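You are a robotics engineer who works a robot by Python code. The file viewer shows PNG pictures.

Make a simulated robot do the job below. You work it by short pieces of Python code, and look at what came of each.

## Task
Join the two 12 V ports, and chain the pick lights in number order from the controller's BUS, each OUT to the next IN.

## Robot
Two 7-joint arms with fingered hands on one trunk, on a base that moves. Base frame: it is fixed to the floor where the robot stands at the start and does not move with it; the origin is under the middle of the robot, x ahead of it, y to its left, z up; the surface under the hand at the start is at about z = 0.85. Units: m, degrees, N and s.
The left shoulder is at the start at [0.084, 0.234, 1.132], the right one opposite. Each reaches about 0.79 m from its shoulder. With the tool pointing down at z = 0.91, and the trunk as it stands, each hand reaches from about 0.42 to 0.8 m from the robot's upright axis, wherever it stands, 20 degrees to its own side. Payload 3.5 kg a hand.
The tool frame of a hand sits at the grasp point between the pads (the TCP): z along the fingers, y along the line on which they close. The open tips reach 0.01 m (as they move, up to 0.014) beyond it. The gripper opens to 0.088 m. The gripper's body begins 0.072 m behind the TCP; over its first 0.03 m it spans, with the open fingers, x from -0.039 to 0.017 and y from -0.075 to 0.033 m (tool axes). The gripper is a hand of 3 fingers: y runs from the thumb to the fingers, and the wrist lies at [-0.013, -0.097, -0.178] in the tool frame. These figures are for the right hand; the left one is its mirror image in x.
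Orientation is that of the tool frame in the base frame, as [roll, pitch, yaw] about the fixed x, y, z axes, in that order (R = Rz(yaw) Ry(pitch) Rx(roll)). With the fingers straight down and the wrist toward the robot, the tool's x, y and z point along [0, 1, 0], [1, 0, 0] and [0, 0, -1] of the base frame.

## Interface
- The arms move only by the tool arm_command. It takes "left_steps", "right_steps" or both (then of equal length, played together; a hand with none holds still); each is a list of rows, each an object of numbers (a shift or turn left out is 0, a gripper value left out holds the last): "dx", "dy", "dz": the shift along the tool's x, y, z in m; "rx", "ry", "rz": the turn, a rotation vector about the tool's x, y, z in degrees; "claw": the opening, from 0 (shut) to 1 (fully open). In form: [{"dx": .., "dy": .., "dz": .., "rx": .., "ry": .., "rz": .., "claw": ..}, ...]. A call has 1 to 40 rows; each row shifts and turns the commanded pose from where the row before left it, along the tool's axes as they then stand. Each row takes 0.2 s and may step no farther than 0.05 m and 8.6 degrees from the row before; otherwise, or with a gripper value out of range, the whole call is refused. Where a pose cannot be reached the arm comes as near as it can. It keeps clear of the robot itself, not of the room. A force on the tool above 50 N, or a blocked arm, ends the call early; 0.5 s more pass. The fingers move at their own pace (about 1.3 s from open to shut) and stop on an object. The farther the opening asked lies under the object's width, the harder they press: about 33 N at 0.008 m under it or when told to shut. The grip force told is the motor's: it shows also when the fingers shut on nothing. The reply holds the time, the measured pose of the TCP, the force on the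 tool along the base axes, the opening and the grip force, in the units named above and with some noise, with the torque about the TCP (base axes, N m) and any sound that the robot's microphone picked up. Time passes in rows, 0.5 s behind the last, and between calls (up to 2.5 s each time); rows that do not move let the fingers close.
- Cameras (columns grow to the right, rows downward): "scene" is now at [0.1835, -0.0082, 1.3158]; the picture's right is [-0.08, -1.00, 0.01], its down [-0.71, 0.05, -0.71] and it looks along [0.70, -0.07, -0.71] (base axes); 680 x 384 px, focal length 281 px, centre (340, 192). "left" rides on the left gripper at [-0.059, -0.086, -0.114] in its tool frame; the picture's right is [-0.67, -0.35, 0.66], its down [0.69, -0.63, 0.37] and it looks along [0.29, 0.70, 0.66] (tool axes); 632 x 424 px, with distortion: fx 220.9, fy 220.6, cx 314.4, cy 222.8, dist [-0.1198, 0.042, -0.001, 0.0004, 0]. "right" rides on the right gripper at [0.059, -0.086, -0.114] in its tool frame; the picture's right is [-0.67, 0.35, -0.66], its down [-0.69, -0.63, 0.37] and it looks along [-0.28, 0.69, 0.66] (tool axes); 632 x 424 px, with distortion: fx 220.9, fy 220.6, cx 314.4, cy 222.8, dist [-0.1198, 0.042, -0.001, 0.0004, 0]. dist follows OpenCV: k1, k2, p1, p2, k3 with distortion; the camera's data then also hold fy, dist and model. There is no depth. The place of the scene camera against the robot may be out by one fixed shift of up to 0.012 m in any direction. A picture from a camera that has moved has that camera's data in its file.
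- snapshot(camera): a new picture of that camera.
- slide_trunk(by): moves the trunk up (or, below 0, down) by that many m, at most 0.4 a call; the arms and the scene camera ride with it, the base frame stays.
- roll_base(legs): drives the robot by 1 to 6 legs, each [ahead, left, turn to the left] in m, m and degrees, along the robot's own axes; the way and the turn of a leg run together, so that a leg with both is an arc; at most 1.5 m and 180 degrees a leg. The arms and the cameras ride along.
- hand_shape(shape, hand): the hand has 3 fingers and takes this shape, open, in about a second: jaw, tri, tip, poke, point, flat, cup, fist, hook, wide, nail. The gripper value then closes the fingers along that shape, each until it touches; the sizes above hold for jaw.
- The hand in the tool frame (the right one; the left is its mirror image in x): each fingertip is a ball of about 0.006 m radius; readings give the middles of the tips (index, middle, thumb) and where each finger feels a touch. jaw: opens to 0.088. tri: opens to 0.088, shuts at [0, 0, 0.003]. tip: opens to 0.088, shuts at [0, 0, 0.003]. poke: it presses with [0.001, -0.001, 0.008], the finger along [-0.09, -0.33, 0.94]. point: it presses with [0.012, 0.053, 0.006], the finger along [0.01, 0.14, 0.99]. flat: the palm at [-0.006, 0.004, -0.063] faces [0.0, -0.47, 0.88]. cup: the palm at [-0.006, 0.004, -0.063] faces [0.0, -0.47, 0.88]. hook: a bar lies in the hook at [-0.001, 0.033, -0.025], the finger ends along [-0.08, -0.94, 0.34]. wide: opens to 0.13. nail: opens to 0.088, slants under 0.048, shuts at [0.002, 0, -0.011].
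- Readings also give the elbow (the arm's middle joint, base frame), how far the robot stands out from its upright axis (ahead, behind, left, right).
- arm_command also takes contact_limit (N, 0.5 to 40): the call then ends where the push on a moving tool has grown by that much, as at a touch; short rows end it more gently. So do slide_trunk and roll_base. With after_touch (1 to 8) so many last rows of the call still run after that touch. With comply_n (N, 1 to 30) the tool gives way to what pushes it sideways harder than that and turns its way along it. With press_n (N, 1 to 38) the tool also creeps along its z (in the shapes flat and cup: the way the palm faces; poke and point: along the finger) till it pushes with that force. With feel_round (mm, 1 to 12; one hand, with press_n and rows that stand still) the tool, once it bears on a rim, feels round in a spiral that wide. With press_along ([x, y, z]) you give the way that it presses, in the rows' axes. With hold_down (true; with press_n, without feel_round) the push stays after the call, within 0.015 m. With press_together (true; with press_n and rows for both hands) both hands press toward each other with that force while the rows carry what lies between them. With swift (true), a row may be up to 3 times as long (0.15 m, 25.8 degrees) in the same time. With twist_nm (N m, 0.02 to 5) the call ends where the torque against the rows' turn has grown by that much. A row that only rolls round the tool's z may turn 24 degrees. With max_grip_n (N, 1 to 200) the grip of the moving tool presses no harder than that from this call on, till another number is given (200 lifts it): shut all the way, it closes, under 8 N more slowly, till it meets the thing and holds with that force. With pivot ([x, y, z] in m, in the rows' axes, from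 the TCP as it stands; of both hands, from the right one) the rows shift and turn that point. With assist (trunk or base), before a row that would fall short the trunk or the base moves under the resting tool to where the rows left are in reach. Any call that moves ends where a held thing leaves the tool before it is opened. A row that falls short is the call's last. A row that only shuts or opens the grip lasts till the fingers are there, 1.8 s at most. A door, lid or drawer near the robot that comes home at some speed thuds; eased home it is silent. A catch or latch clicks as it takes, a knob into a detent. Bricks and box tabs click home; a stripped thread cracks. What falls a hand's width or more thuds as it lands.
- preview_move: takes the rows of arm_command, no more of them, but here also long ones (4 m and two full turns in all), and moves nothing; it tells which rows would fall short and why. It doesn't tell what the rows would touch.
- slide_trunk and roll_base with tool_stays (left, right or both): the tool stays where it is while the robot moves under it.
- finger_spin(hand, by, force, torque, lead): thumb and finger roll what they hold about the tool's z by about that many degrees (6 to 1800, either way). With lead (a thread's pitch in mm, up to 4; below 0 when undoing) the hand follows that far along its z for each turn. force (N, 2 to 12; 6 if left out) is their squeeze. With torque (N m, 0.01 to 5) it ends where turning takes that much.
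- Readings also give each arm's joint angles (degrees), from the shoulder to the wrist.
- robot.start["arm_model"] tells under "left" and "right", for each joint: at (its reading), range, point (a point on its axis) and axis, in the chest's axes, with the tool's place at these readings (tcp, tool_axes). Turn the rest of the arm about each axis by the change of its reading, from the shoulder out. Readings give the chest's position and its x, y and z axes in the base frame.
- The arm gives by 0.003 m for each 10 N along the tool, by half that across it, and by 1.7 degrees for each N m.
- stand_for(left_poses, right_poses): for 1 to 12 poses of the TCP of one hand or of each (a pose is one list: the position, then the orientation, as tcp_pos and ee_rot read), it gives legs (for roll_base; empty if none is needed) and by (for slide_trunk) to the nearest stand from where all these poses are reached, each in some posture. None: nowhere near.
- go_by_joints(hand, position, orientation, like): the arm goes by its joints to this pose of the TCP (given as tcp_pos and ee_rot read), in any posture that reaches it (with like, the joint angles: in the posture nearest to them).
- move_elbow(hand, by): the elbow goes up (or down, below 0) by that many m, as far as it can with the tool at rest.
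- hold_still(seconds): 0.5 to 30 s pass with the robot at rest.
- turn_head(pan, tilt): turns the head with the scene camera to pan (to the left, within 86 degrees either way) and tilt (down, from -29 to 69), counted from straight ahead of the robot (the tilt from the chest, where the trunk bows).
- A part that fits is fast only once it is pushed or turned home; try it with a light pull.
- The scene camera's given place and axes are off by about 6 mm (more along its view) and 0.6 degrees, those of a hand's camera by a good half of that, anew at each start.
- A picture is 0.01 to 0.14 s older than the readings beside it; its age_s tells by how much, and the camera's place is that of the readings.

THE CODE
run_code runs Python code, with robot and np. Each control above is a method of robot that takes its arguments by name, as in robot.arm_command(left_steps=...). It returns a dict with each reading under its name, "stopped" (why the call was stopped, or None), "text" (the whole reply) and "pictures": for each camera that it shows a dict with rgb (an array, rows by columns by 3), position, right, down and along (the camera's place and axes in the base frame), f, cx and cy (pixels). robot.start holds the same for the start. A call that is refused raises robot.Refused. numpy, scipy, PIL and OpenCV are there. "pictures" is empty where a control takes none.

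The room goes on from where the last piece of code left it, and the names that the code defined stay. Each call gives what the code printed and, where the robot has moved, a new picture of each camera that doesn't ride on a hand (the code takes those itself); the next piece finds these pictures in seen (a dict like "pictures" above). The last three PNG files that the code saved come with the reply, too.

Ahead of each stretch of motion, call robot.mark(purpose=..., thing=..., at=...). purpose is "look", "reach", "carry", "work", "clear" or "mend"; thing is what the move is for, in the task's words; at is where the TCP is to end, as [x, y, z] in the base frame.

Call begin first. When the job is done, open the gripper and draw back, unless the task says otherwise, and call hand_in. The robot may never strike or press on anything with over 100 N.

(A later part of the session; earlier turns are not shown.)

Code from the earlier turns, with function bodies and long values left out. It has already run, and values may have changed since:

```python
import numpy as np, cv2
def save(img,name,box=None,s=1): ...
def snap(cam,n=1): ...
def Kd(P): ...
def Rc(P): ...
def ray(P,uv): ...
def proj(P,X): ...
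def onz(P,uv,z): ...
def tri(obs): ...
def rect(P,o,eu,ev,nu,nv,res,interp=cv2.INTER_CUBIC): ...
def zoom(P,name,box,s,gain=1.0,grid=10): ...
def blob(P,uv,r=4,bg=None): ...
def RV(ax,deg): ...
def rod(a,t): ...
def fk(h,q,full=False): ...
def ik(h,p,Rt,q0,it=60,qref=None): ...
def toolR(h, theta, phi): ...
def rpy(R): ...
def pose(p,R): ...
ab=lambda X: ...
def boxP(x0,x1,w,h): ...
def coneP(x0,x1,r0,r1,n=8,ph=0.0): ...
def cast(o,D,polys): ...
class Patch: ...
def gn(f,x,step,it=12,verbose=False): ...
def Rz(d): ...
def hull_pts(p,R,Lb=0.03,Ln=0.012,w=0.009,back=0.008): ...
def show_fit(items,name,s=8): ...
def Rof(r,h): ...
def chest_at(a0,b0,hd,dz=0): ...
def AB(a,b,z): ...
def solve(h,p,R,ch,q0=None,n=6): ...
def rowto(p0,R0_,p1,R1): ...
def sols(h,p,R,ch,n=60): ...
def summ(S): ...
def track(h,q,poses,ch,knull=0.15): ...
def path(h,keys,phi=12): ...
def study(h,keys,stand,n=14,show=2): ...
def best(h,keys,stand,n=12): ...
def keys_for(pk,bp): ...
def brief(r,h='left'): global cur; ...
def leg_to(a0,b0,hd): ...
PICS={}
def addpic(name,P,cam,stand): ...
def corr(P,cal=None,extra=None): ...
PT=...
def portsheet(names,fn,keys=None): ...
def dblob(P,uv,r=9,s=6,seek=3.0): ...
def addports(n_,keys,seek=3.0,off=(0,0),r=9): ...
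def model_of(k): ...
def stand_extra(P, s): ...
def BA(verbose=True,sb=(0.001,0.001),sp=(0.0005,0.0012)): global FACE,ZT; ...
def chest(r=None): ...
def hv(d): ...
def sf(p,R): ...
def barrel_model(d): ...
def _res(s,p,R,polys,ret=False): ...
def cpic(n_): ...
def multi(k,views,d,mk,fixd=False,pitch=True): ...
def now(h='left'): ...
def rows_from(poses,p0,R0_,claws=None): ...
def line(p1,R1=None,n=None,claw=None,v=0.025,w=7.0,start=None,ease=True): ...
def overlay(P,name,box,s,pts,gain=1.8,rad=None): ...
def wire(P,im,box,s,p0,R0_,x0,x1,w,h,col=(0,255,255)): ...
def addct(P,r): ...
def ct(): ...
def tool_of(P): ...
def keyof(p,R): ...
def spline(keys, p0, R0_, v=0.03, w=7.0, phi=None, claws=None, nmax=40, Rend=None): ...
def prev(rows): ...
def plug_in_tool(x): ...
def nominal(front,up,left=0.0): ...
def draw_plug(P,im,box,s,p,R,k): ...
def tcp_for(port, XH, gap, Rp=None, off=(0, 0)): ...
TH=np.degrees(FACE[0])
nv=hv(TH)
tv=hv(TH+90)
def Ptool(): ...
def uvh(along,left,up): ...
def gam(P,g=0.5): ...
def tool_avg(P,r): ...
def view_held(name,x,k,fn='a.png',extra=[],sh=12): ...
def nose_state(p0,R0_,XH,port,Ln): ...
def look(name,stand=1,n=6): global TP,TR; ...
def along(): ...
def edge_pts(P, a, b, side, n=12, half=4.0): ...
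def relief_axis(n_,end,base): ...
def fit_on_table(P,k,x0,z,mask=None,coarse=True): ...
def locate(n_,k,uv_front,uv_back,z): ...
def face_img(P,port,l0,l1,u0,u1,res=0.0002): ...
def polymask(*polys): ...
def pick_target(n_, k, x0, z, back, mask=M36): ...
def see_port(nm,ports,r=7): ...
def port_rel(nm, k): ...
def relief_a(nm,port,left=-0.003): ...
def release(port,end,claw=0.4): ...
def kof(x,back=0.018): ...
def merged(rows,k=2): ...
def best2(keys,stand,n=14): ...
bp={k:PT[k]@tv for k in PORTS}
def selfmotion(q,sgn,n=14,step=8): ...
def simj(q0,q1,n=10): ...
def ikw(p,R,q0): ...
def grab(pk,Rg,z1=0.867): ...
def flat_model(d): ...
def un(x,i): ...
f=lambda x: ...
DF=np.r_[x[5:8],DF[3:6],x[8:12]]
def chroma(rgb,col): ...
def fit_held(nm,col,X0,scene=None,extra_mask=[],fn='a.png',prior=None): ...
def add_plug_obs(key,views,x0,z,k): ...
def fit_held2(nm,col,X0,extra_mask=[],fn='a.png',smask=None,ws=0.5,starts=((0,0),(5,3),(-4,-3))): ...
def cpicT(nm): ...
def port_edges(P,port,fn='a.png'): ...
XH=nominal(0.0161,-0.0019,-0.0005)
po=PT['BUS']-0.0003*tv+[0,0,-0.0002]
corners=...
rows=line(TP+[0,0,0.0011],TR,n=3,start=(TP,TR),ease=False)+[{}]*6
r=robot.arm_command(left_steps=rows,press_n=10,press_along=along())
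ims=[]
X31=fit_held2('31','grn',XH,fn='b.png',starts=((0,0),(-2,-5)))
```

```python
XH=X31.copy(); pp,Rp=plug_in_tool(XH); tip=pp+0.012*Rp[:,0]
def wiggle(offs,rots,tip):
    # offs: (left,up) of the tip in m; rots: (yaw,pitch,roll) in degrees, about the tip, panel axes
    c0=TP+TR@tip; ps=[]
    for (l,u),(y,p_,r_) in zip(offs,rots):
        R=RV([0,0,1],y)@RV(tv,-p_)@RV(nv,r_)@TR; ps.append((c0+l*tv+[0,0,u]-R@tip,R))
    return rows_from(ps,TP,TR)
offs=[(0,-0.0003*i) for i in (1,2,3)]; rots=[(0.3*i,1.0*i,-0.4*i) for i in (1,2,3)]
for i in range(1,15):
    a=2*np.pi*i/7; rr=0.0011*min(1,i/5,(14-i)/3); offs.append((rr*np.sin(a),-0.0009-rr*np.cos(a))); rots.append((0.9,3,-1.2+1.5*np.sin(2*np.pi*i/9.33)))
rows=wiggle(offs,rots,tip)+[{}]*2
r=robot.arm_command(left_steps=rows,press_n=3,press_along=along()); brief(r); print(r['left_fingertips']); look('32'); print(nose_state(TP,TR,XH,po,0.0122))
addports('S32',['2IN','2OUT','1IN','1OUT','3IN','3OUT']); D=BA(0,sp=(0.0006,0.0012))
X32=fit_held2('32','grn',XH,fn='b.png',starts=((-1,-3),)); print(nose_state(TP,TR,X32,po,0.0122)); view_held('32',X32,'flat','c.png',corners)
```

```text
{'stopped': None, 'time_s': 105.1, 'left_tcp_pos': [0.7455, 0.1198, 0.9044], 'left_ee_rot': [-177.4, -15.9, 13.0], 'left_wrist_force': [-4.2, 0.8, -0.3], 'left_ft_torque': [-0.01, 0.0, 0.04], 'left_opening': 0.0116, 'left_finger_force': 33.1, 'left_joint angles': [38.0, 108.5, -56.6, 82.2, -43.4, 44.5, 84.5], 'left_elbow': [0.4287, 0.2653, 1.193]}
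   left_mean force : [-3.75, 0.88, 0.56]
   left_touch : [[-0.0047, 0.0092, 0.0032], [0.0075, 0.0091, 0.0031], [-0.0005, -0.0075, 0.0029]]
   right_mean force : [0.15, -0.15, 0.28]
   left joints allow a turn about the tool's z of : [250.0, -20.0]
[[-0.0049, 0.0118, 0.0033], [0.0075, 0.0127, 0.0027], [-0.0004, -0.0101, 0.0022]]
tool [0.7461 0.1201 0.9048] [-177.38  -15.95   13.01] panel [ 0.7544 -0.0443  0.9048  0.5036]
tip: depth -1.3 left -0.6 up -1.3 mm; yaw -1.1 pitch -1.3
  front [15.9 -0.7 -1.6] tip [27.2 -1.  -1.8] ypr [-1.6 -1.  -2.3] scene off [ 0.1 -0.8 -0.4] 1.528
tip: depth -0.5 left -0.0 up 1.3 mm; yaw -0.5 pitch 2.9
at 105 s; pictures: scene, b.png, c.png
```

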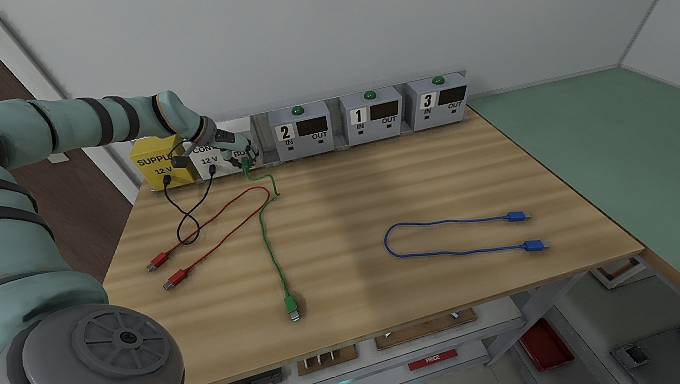

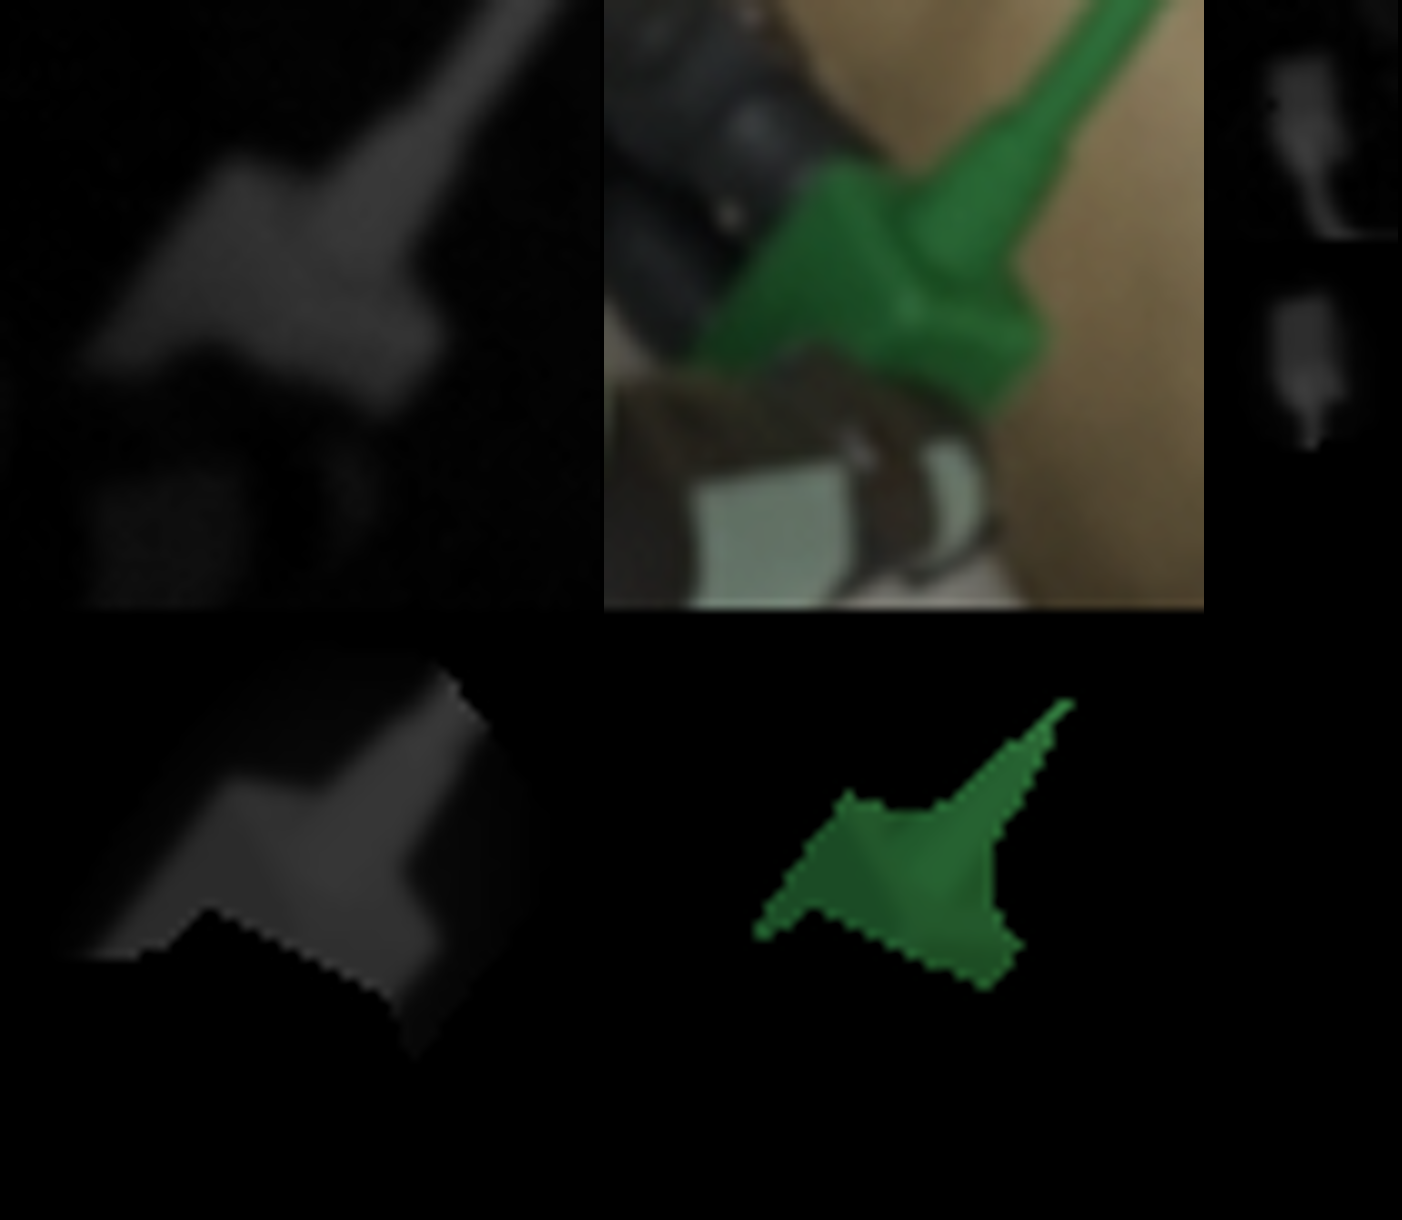

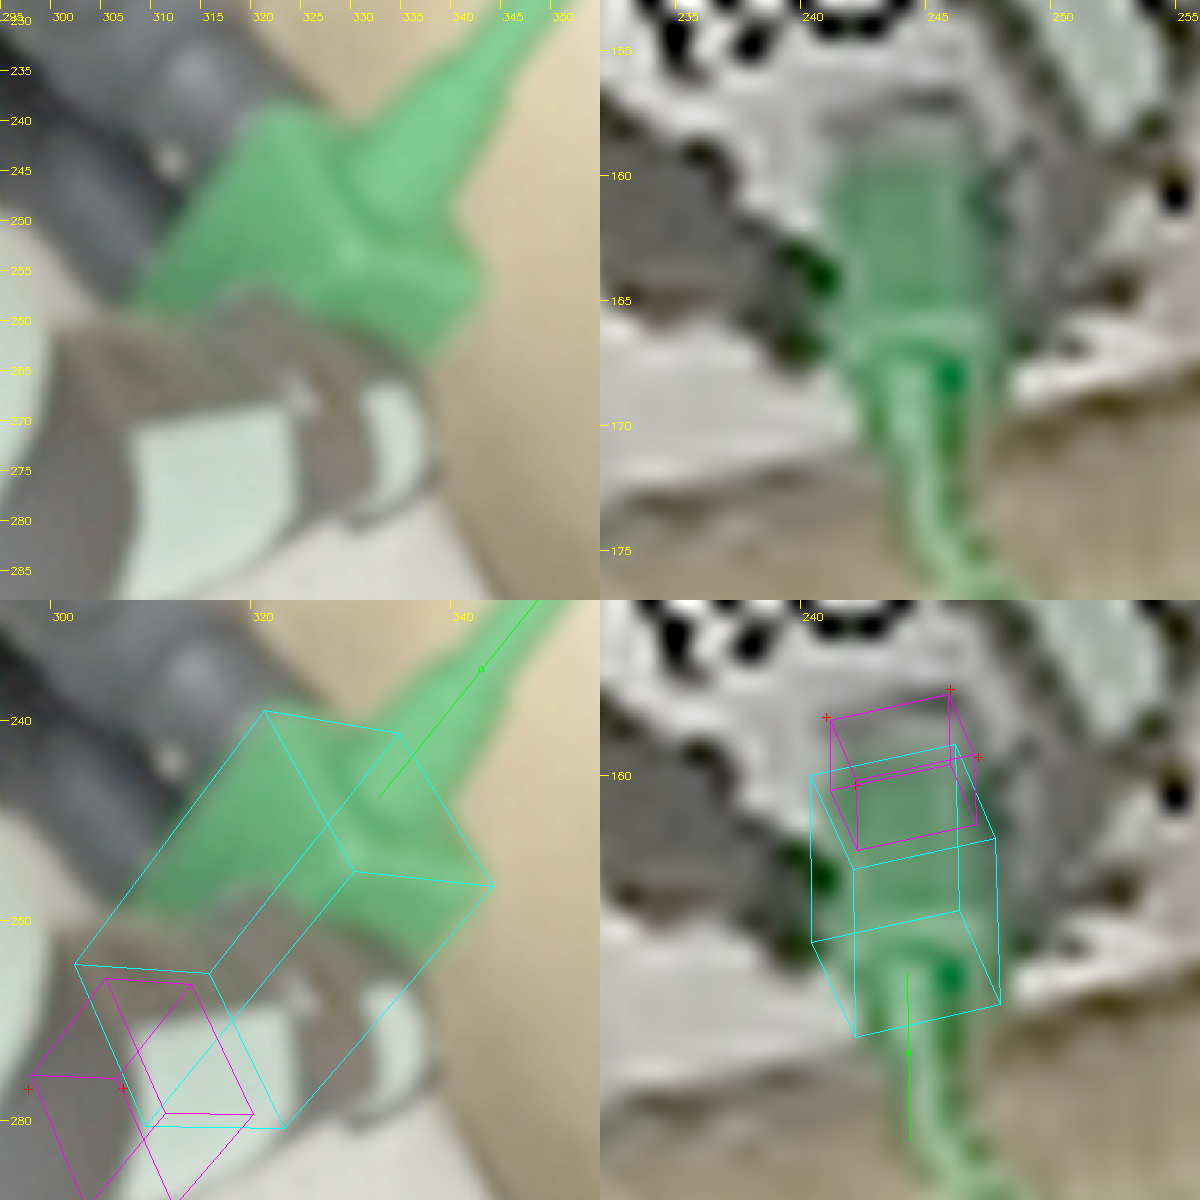

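```python
XH=X32.copy()
rows=line(TP+0.0008*tv+[0,0,0.0002],TR,n=1,start=(TP,TR))+[{}]*11
r=robot.arm_command(left_steps=rows,press_n=20,press_along=along()); brief(r); print(r['left_fingertips']); look('33'); print(nose_state(TP,TR,XH,po,0.0122))
addports('S33',['2IN','2OUT','1IN','1OUT','3IN','3OUT']); D=BA(0,sp=(0.0006,0.0012))
X33=fit_held2('33','grn',XH,fn='b.png',starts=((-1,-3),)); print(nose_state(TP,TR,X33,po,0.0122)); view_held('33',X33,'flat','c.png',corners)
```

```text
{'stopped': None, 'time_s': 107.9, 'left_tcp_pos': [0.7549, 0.1209, 0.906], 'left_ee_rot': [-177.5, -15.6, 12.9], 'left_wrist_force': [-15.0, -4.7, 1.0], 'left_ft_torque': [-0.07, 0.02, -0.05], 'left_opening': 0.0116, 'left_finger_force': 32.4, 'left_joint angles': [39.1, 106.0, -55.9, 78.2, -45.9, 48.0, 83.7], 'left_elbow': [0.4357, 0.2611, 1.1814]}
   left_mean force : [-12.45, -1.99, 1.51]
   left_touch : [[-0.0045, 0.0088, 0.0035], [0.0087, 0.0081, 0.0034], [-0.0013, -0.0075, 0.002]]
   right_mean force : [0.05, -0.12, -0.13]
   left joints allow a turn about the tool's z of : [310.0, -20.0]
[[-0.0049, 0.0118, 0.0033], [0.01, 0.012, 0.0033], [-0.0012, -0.0098, 0.0023]]
tool [0.755  0.1206 0.9062] [-177.54  -15.66   12.88] panel [ 0.7632 -0.0458  0.9062  0.3685]
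tip: depth 8.2 left -1.5 up 2.6 mm; yaw -0.6 pitch 2.6
  front [13.8 -1.3 -3.9] tip [25.  -1.8 -5.4] ypr [-2.7 -7.4 -5.5] scene off [-0.  -1.1 -0.7] 1.737
tip: depth 6.3 left -2.3 up -1.2 mm; yaw -1.5 pitch -3.9
at 108 s; pictures: scene, b.png, c.png
```

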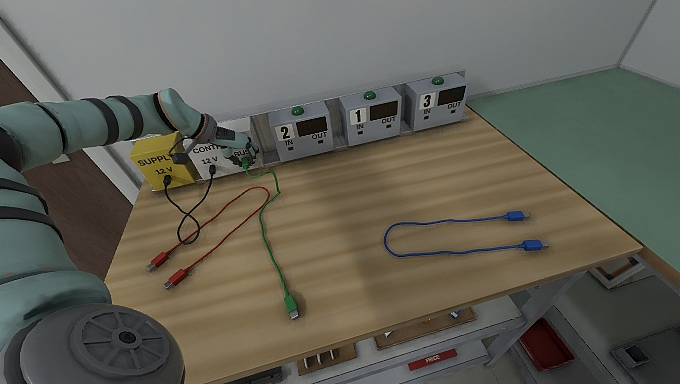

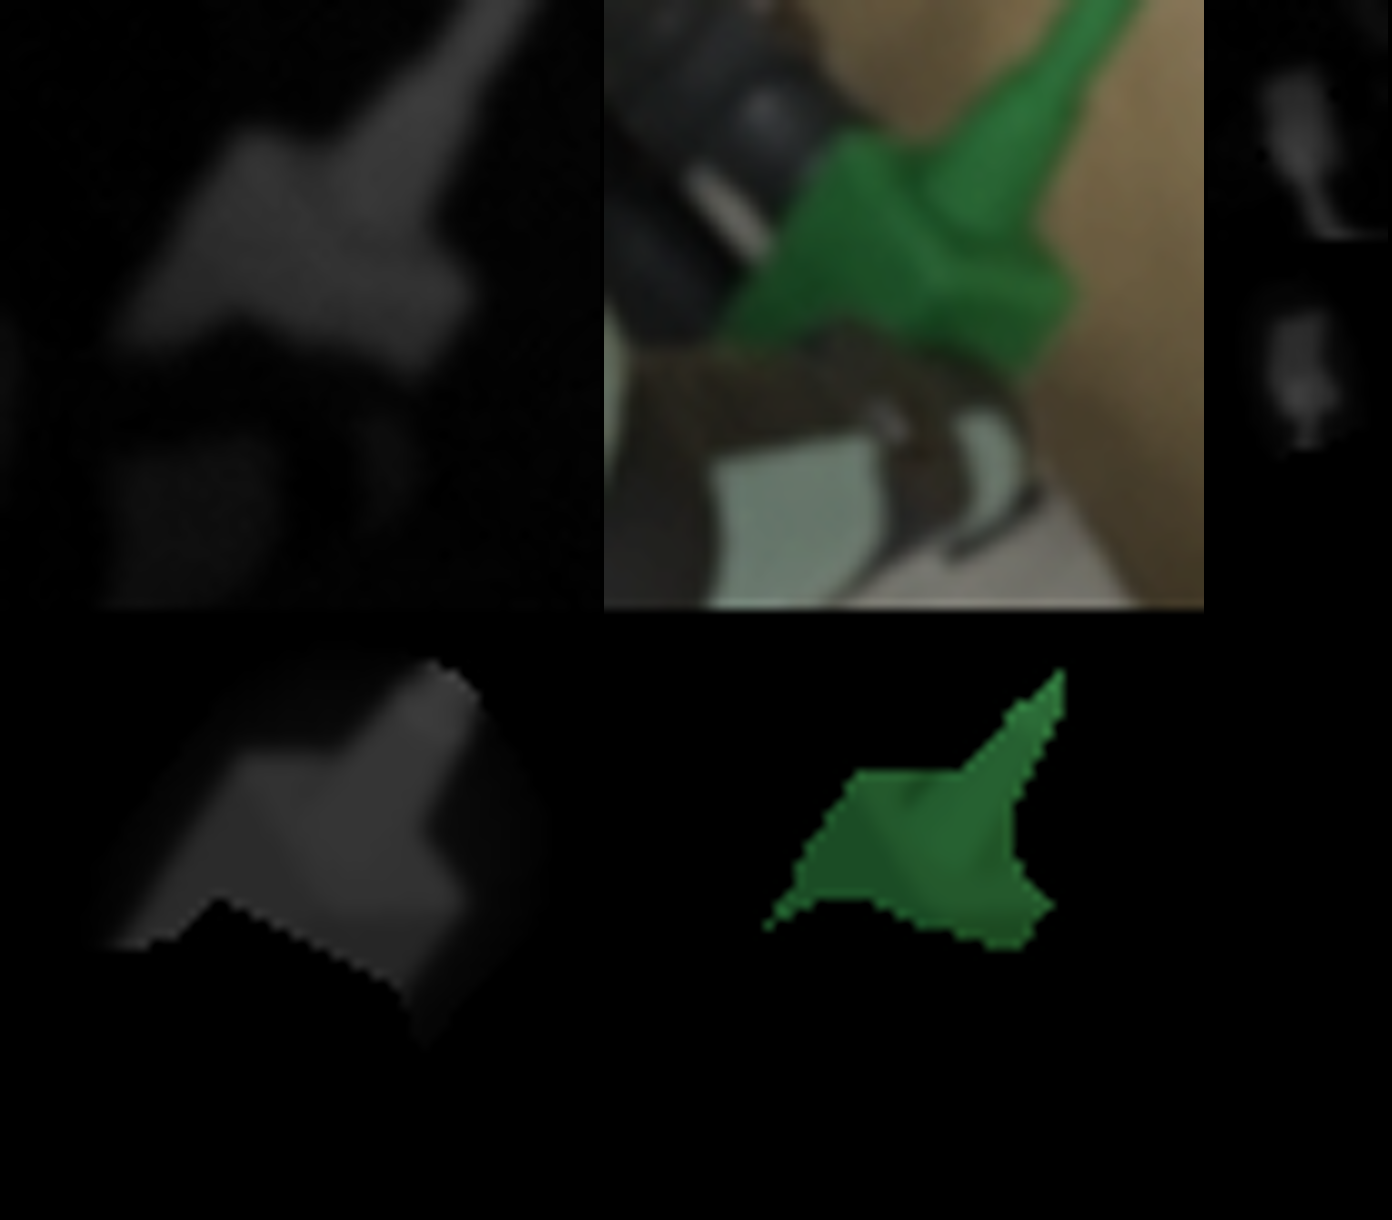

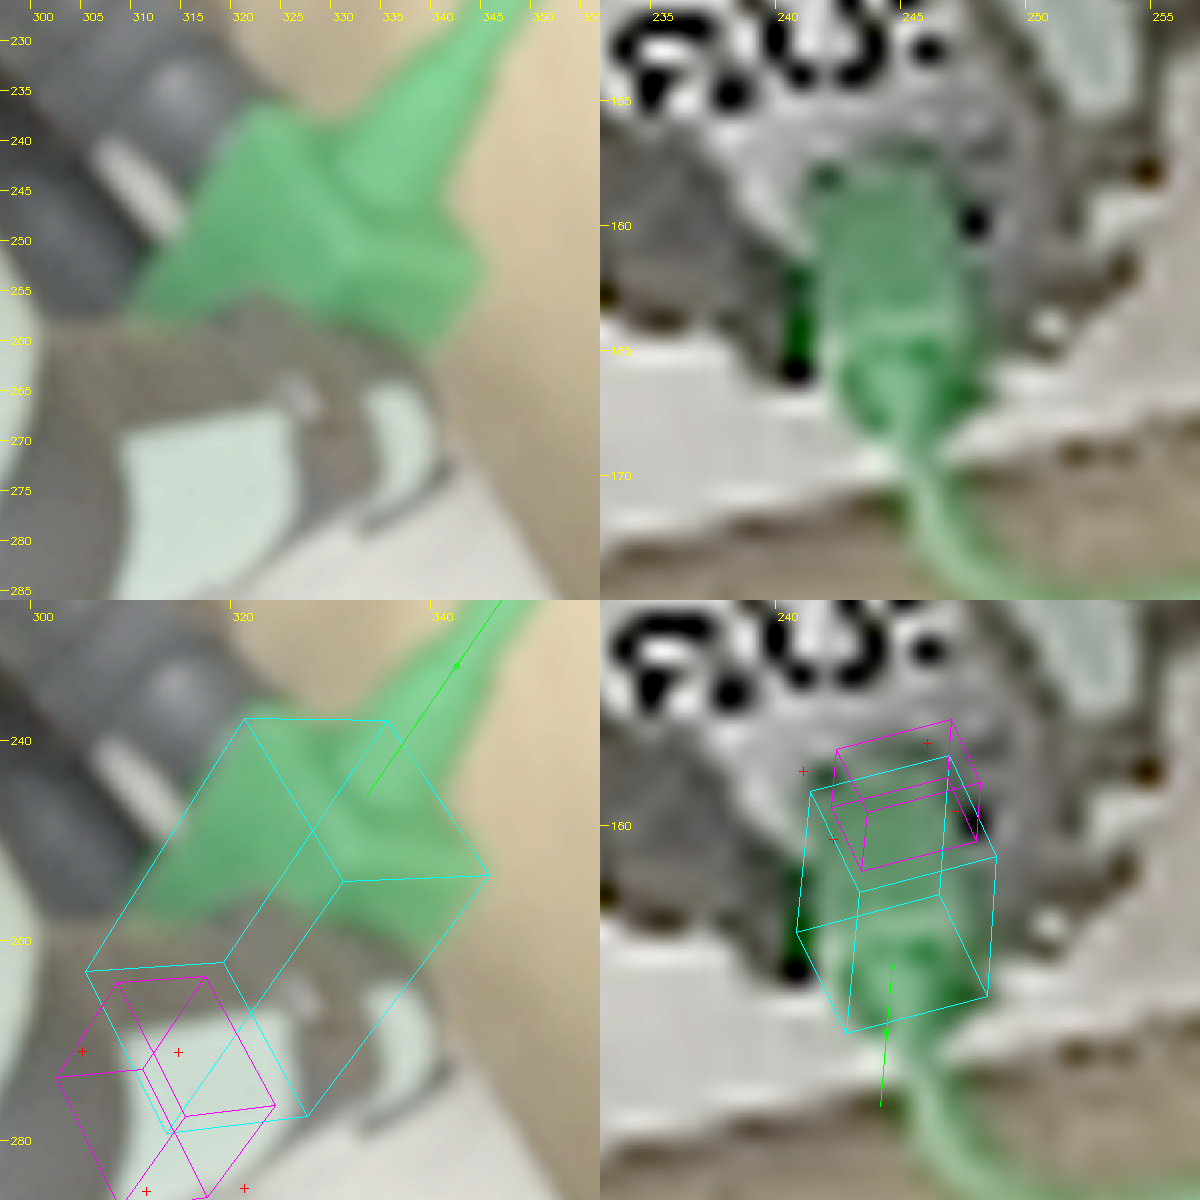

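```python
r=robot.arm_command(left_steps=line(TP+0.0007*tv+[0,0,-0.0005],TR,n=1,start=(TP,TR))+[{}]*10,press_n=26,press_along=along()); brief(r); print(r['left_fingertips']); look('34')
addports('S34',['2IN','2OUT','1IN','1OUT','3IN','3OUT']); D=BA(0,sp=(0.0006,0.0012))
X34=fit_held2('34','grn',X33,fn='b.png',starts=((1,-4),)); print(nose_state(TP,TR,X34,po,0.0122)); view_held('34',X34,'flat','c.png',corners)
```

```text
{'stopped': None, 'time_s': 110.3, 'left_tcp_pos': [0.7608, 0.1226, 0.9061], 'left_ee_rot': [-177.6, -15.6, 12.4], 'left_wrist_force': [-23.1, -2.9, 1.1], 'left_ft_torque': [-0.06, 0.1, -0.21], 'left_opening': 0.0118, 'left_finger_force': 32.9, 'left_joint angles': [40.1, 104.1, -55.6, 75.0, -47.6, 50.7, 82.3], 'left_elbow': [0.4422, 0.2601, 1.1736]}
   left_mean force : [-19.44, -4.09, 1.75]
   left_touch : [[-0.0046, 0.0086, 0.0034], [0.0098, 0.009, 0.0046], [-0.0041, -0.0065, 0.0015]]
   right_mean force : [-0.08, 0.0, -0.03]
   left joints allow a turn about the tool's z of : [310.0, -20.0]
   heard : snap
[[-0.0049, 0.0118, 0.0033], [0.0074, 0.0126, 0.0014], [-0.0046, -0.0096, 0.0016]]
tool [0.7607 0.1224 0.9057] [-177.57  -15.55   12.4 ] panel [ 0.7692 -0.0453  0.9057 -0.1094]
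  front [12.2 -1.5 -4.2] tip [23.3 -2.3 -5.9] ypr [-4.1 -8.6 -5. ] scene off [ 0.1 -0.5 -0.2] 2.099
tip: depth 10.7 left -2.5 up -2.4 mm; yaw -3.4 pitch -5.2
at 110 s; pictures: scene, b.png, c.png
```

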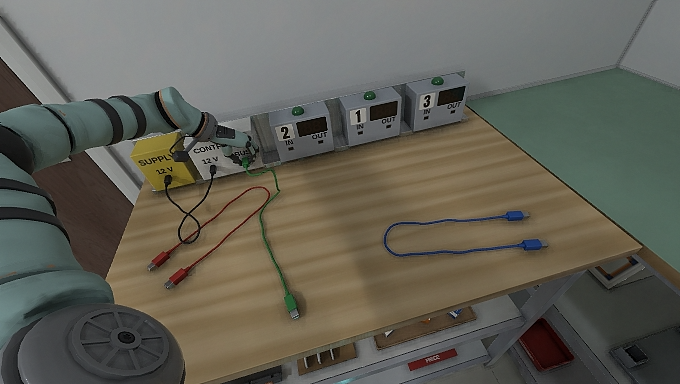

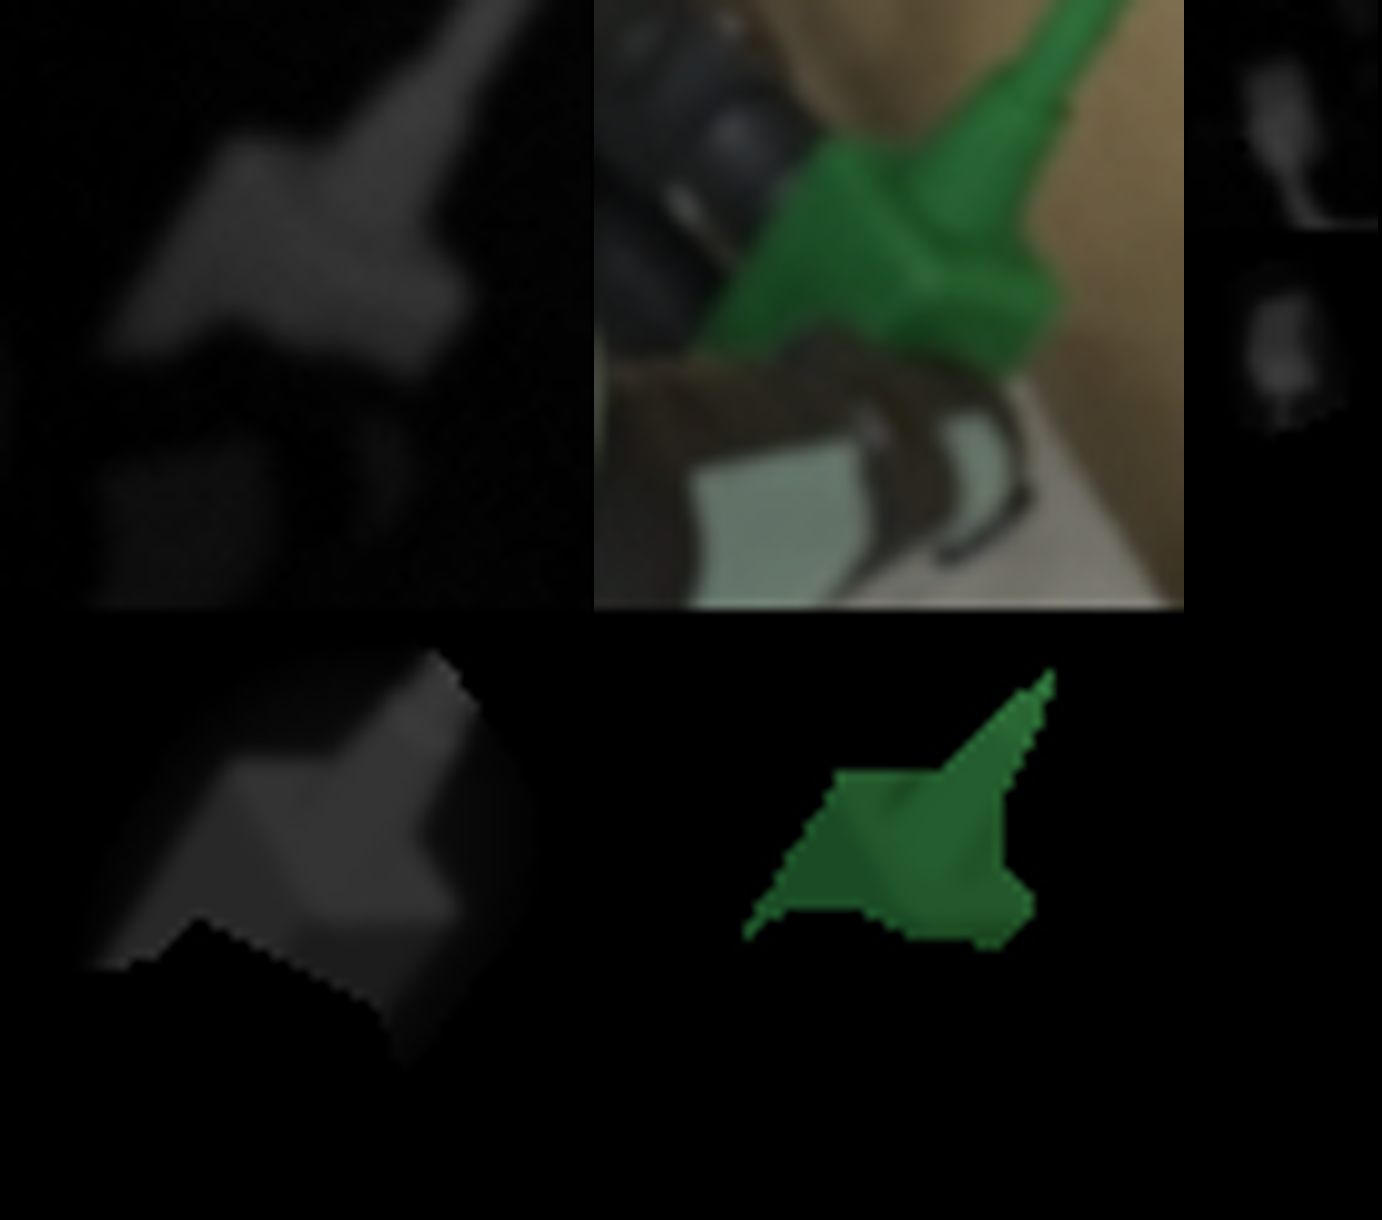

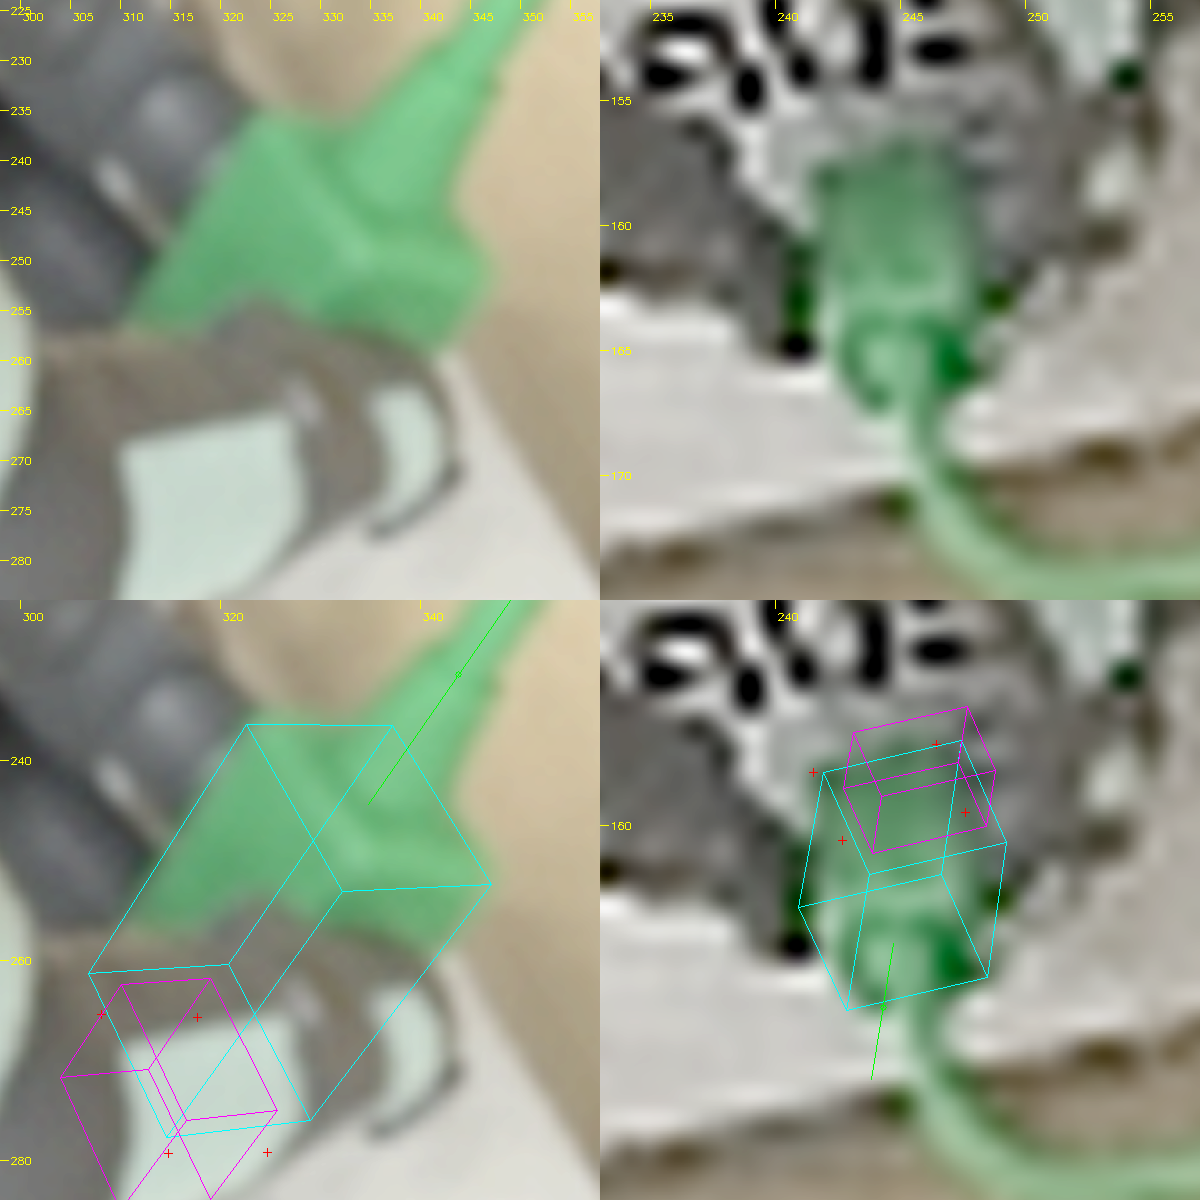

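```python
def release(end,claw=0.4,unload=0.007):
    p1=TP-unload*nv; p2=TP-0.02*nv+[0,0,0.026]
    return line(p1,TR,n=1,start=(TP,TR))+rows_from([(p1,TR)]*3,p1,TR,[0.27,0.37,claw])+spline([keyof(p2,TR),end],p1,TR,v=0.02)
end=(0.705,bp['BUS']-0.008,0.96,-10)
robot.mark(purpose='clear',thing='green plug in BUS',at=[float(v) for v in AB(*end[:3])])
r=robot.arm_command(left_steps=release(end)); brief(r); look('35')
addports('S35',['2IN','2OUT','1IN','1OUT','3IN','3OUT']); D=BA(0,sp=(0.0006,0.0012))
def seat_view(nm,port,fn='a.png'):
    P=cpicT(nm); uv=np.round(proj(P,port-0.015*nv)); box=(uv[0]-35,uv[1]-35,uv[0]+35,uv[1]+35)
    im=zoom(gam(P,0.7),None,box,10,1.5); im2=im.copy(); draw_plug(P,im2,box,10,port-0.001*nv,Rz(TH),'flat'); save(np.hstack([im,im2]),fn)
seat_view('35',PT['BUS']); zoom(PICS['S35'],'b.png',(130,120,410,330),5,1.4,grid=20)
```

```text
{'stopped': None, 'time_s': 114.6, 'left_tcp_pos': [0.7078, 0.1039, 0.9568], 'left_ee_rot': [-179.9, -12.3, 2.8], 'left_wrist_force': [0.2, -0.3, 0.1], 'left_ft_torque': [0.0, 0.01, 0.01], 'left_opening': 0.036, 'left_finger_force': 0.1, 'left_joint angles': [39.3, 115.5, -55.0, 86.0, -38.5, 58.8, 71.8], 'left_elbow': [0.4106, 0.2687, 1.224]}
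   left joints allow a turn about the tool's z of : [300.0, -180.0]
tool [0.7081 0.104  0.9566] [-179.91  -12.23    2.81] panel [ 0.7138 -0.0518  0.9566 -9.6917]
at 115 s; pictures: scene, a.png, b.png
```

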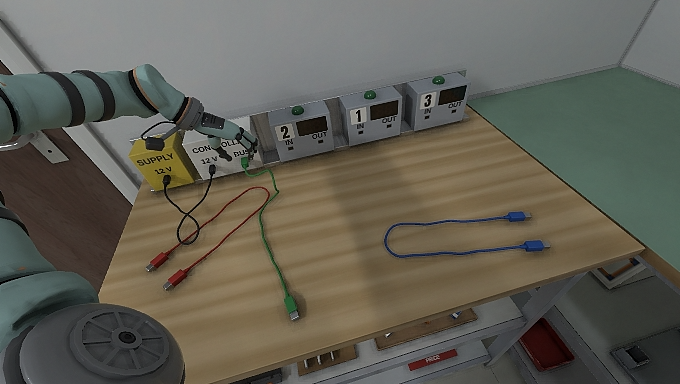

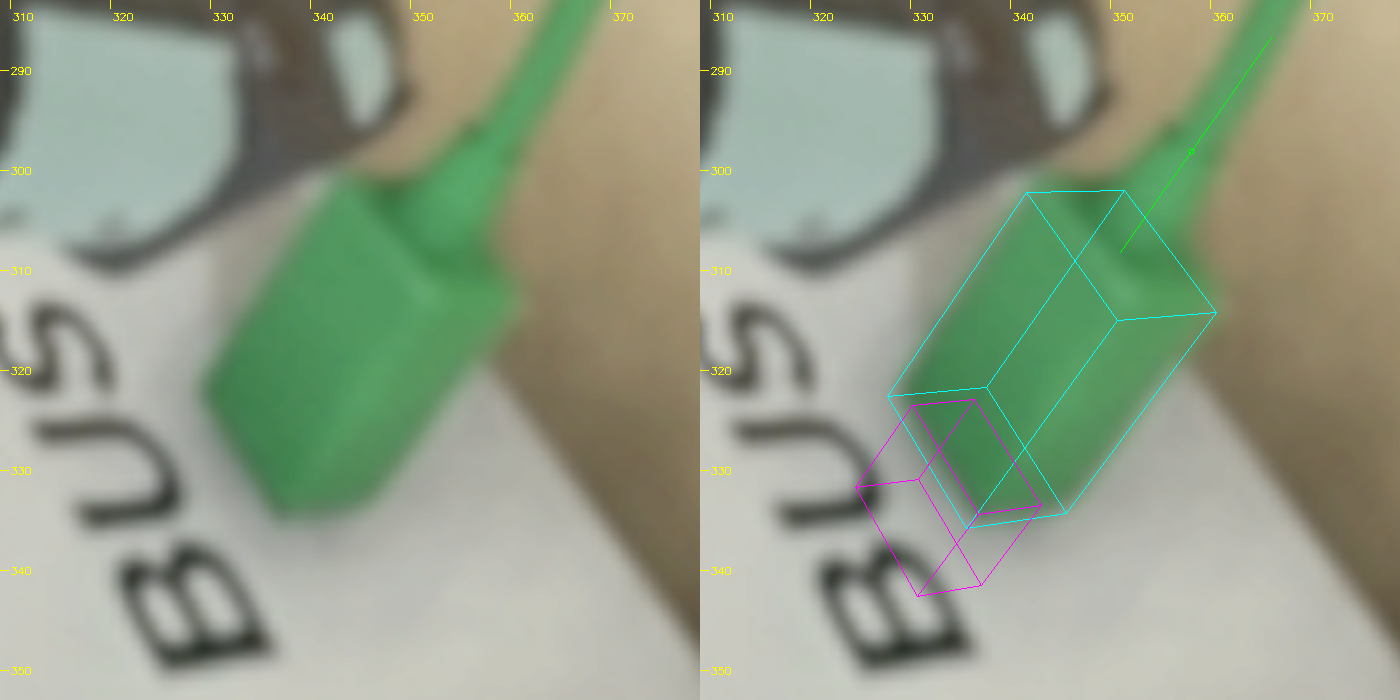

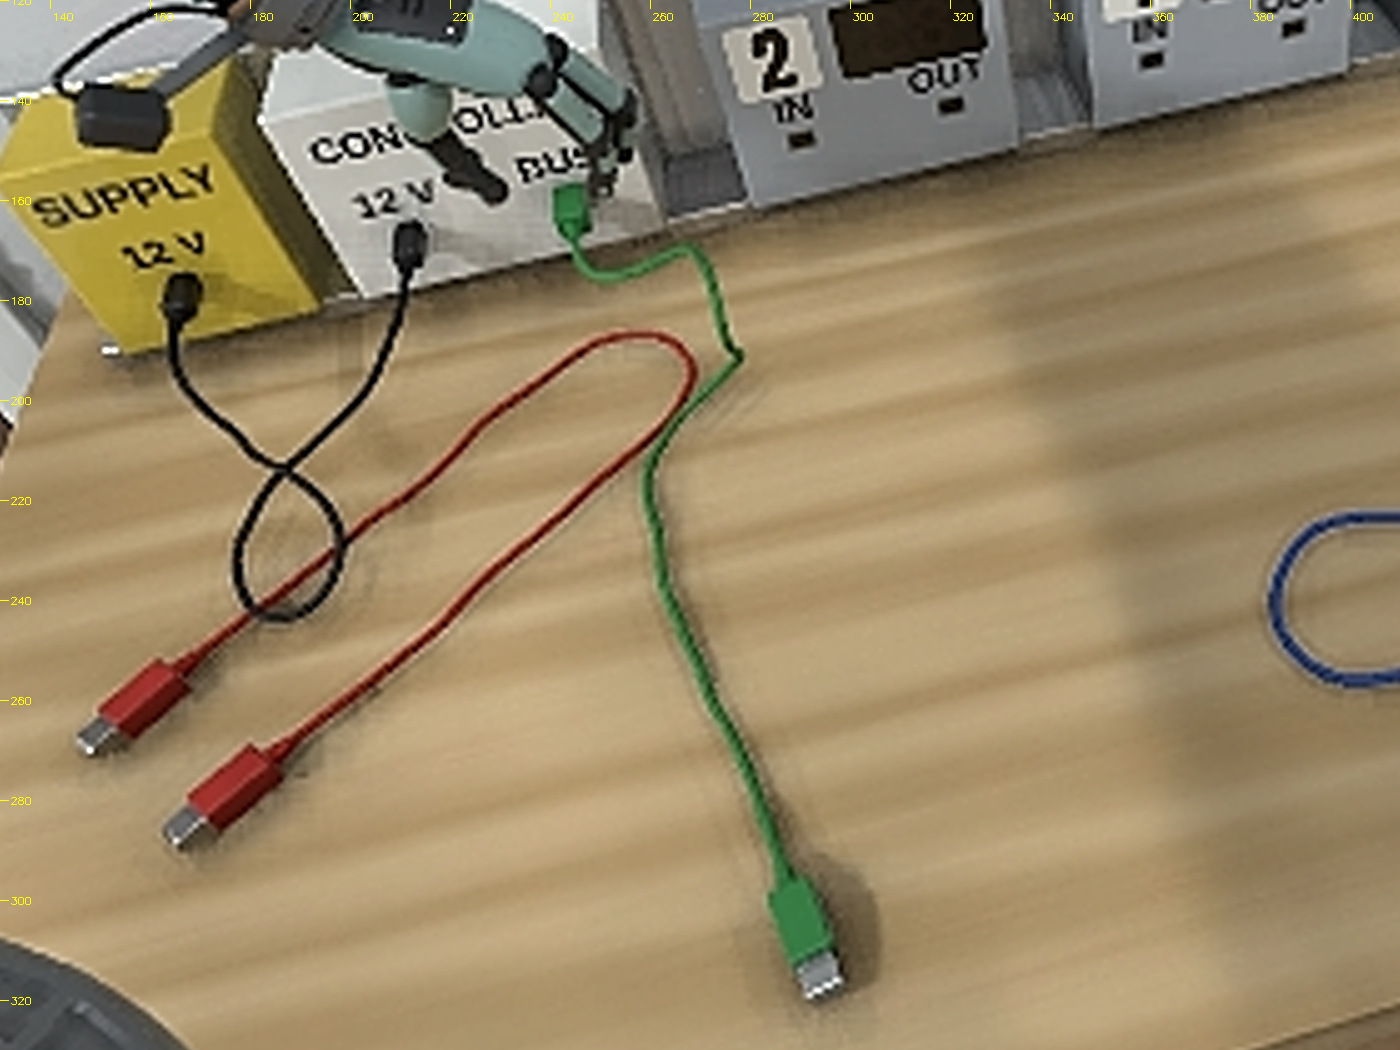

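```python
P=cpicT('35'); mask=polymask([(300,270),(352,270),(352,296),(342,301.5),(322,313),(300,313)]); pa=Patch(P,hull_pts(PT['BUS']-0.002*nv,Rz(TH),0.027,Ln=0.0,back=0.009),sig=1.0,ss=4,pad=3,mask=mask)
Pc=dict(P); Pc['rgb']=np.repeat(chroma(P['rgb'],'grn')[...,None],3,2); pc_=Patch(Pc,hull_pts(PT['BUS']-0.002*nv,Rz(TH),0.027,Ln=0.0,back=0.009),sig=1.0,ss=4,pad=3,mask=mask)
pb=Patch(P,hull_pts(PT['BUS']-0.002*nv,Rz(TH),0.027,Ln=0.0,back=0.009),sig=0.8,ss=4,pad=3,mask=mask); ch=pc_.img[...,0]; pb.m&=cv2.erode((ch>0.45*np.percentile(ch[pb.m],85)).astype(np.uint8),np.ones((3,3),np.uint8),iterations=2)>0
def un(x):
    md=flat_model(np.r_[x[2:5],DF[3:6],x[5:9]]); return PT['BUS']-x[0]*nv+x[1]*tv,Rz(TH+x[9])@RV([0,1,0],-x[10]),[md[0],md[2],md[3]]
f=lambda x: np.concatenate([pc_.res(*un(x))/1.7,pb.res(*un(x))*0.6,x[9:]/1.5*8])
x,e=gn(f,np.r_[0.002,0,DF[:3],DF[6:10],0,0],[2e-4]*9+[.5,.5],20); print((x[:9]*1000).round(2),x[9:].round(1),e)
show_fit([(pc_,)+un(x),(pb,)+un(x)],'a.png',9)
zoom(PICS['L35'],'b.png',(0,0,632,424),2,1.5,grid=50)
```

```text
[ 4.15  0.08 23.8  15.57 14.58 10.45  4.8   3.03  2.22] [-0.3 -1.5] 1.2809622348208607
at 115 s; pictures: a.png, b.png
```

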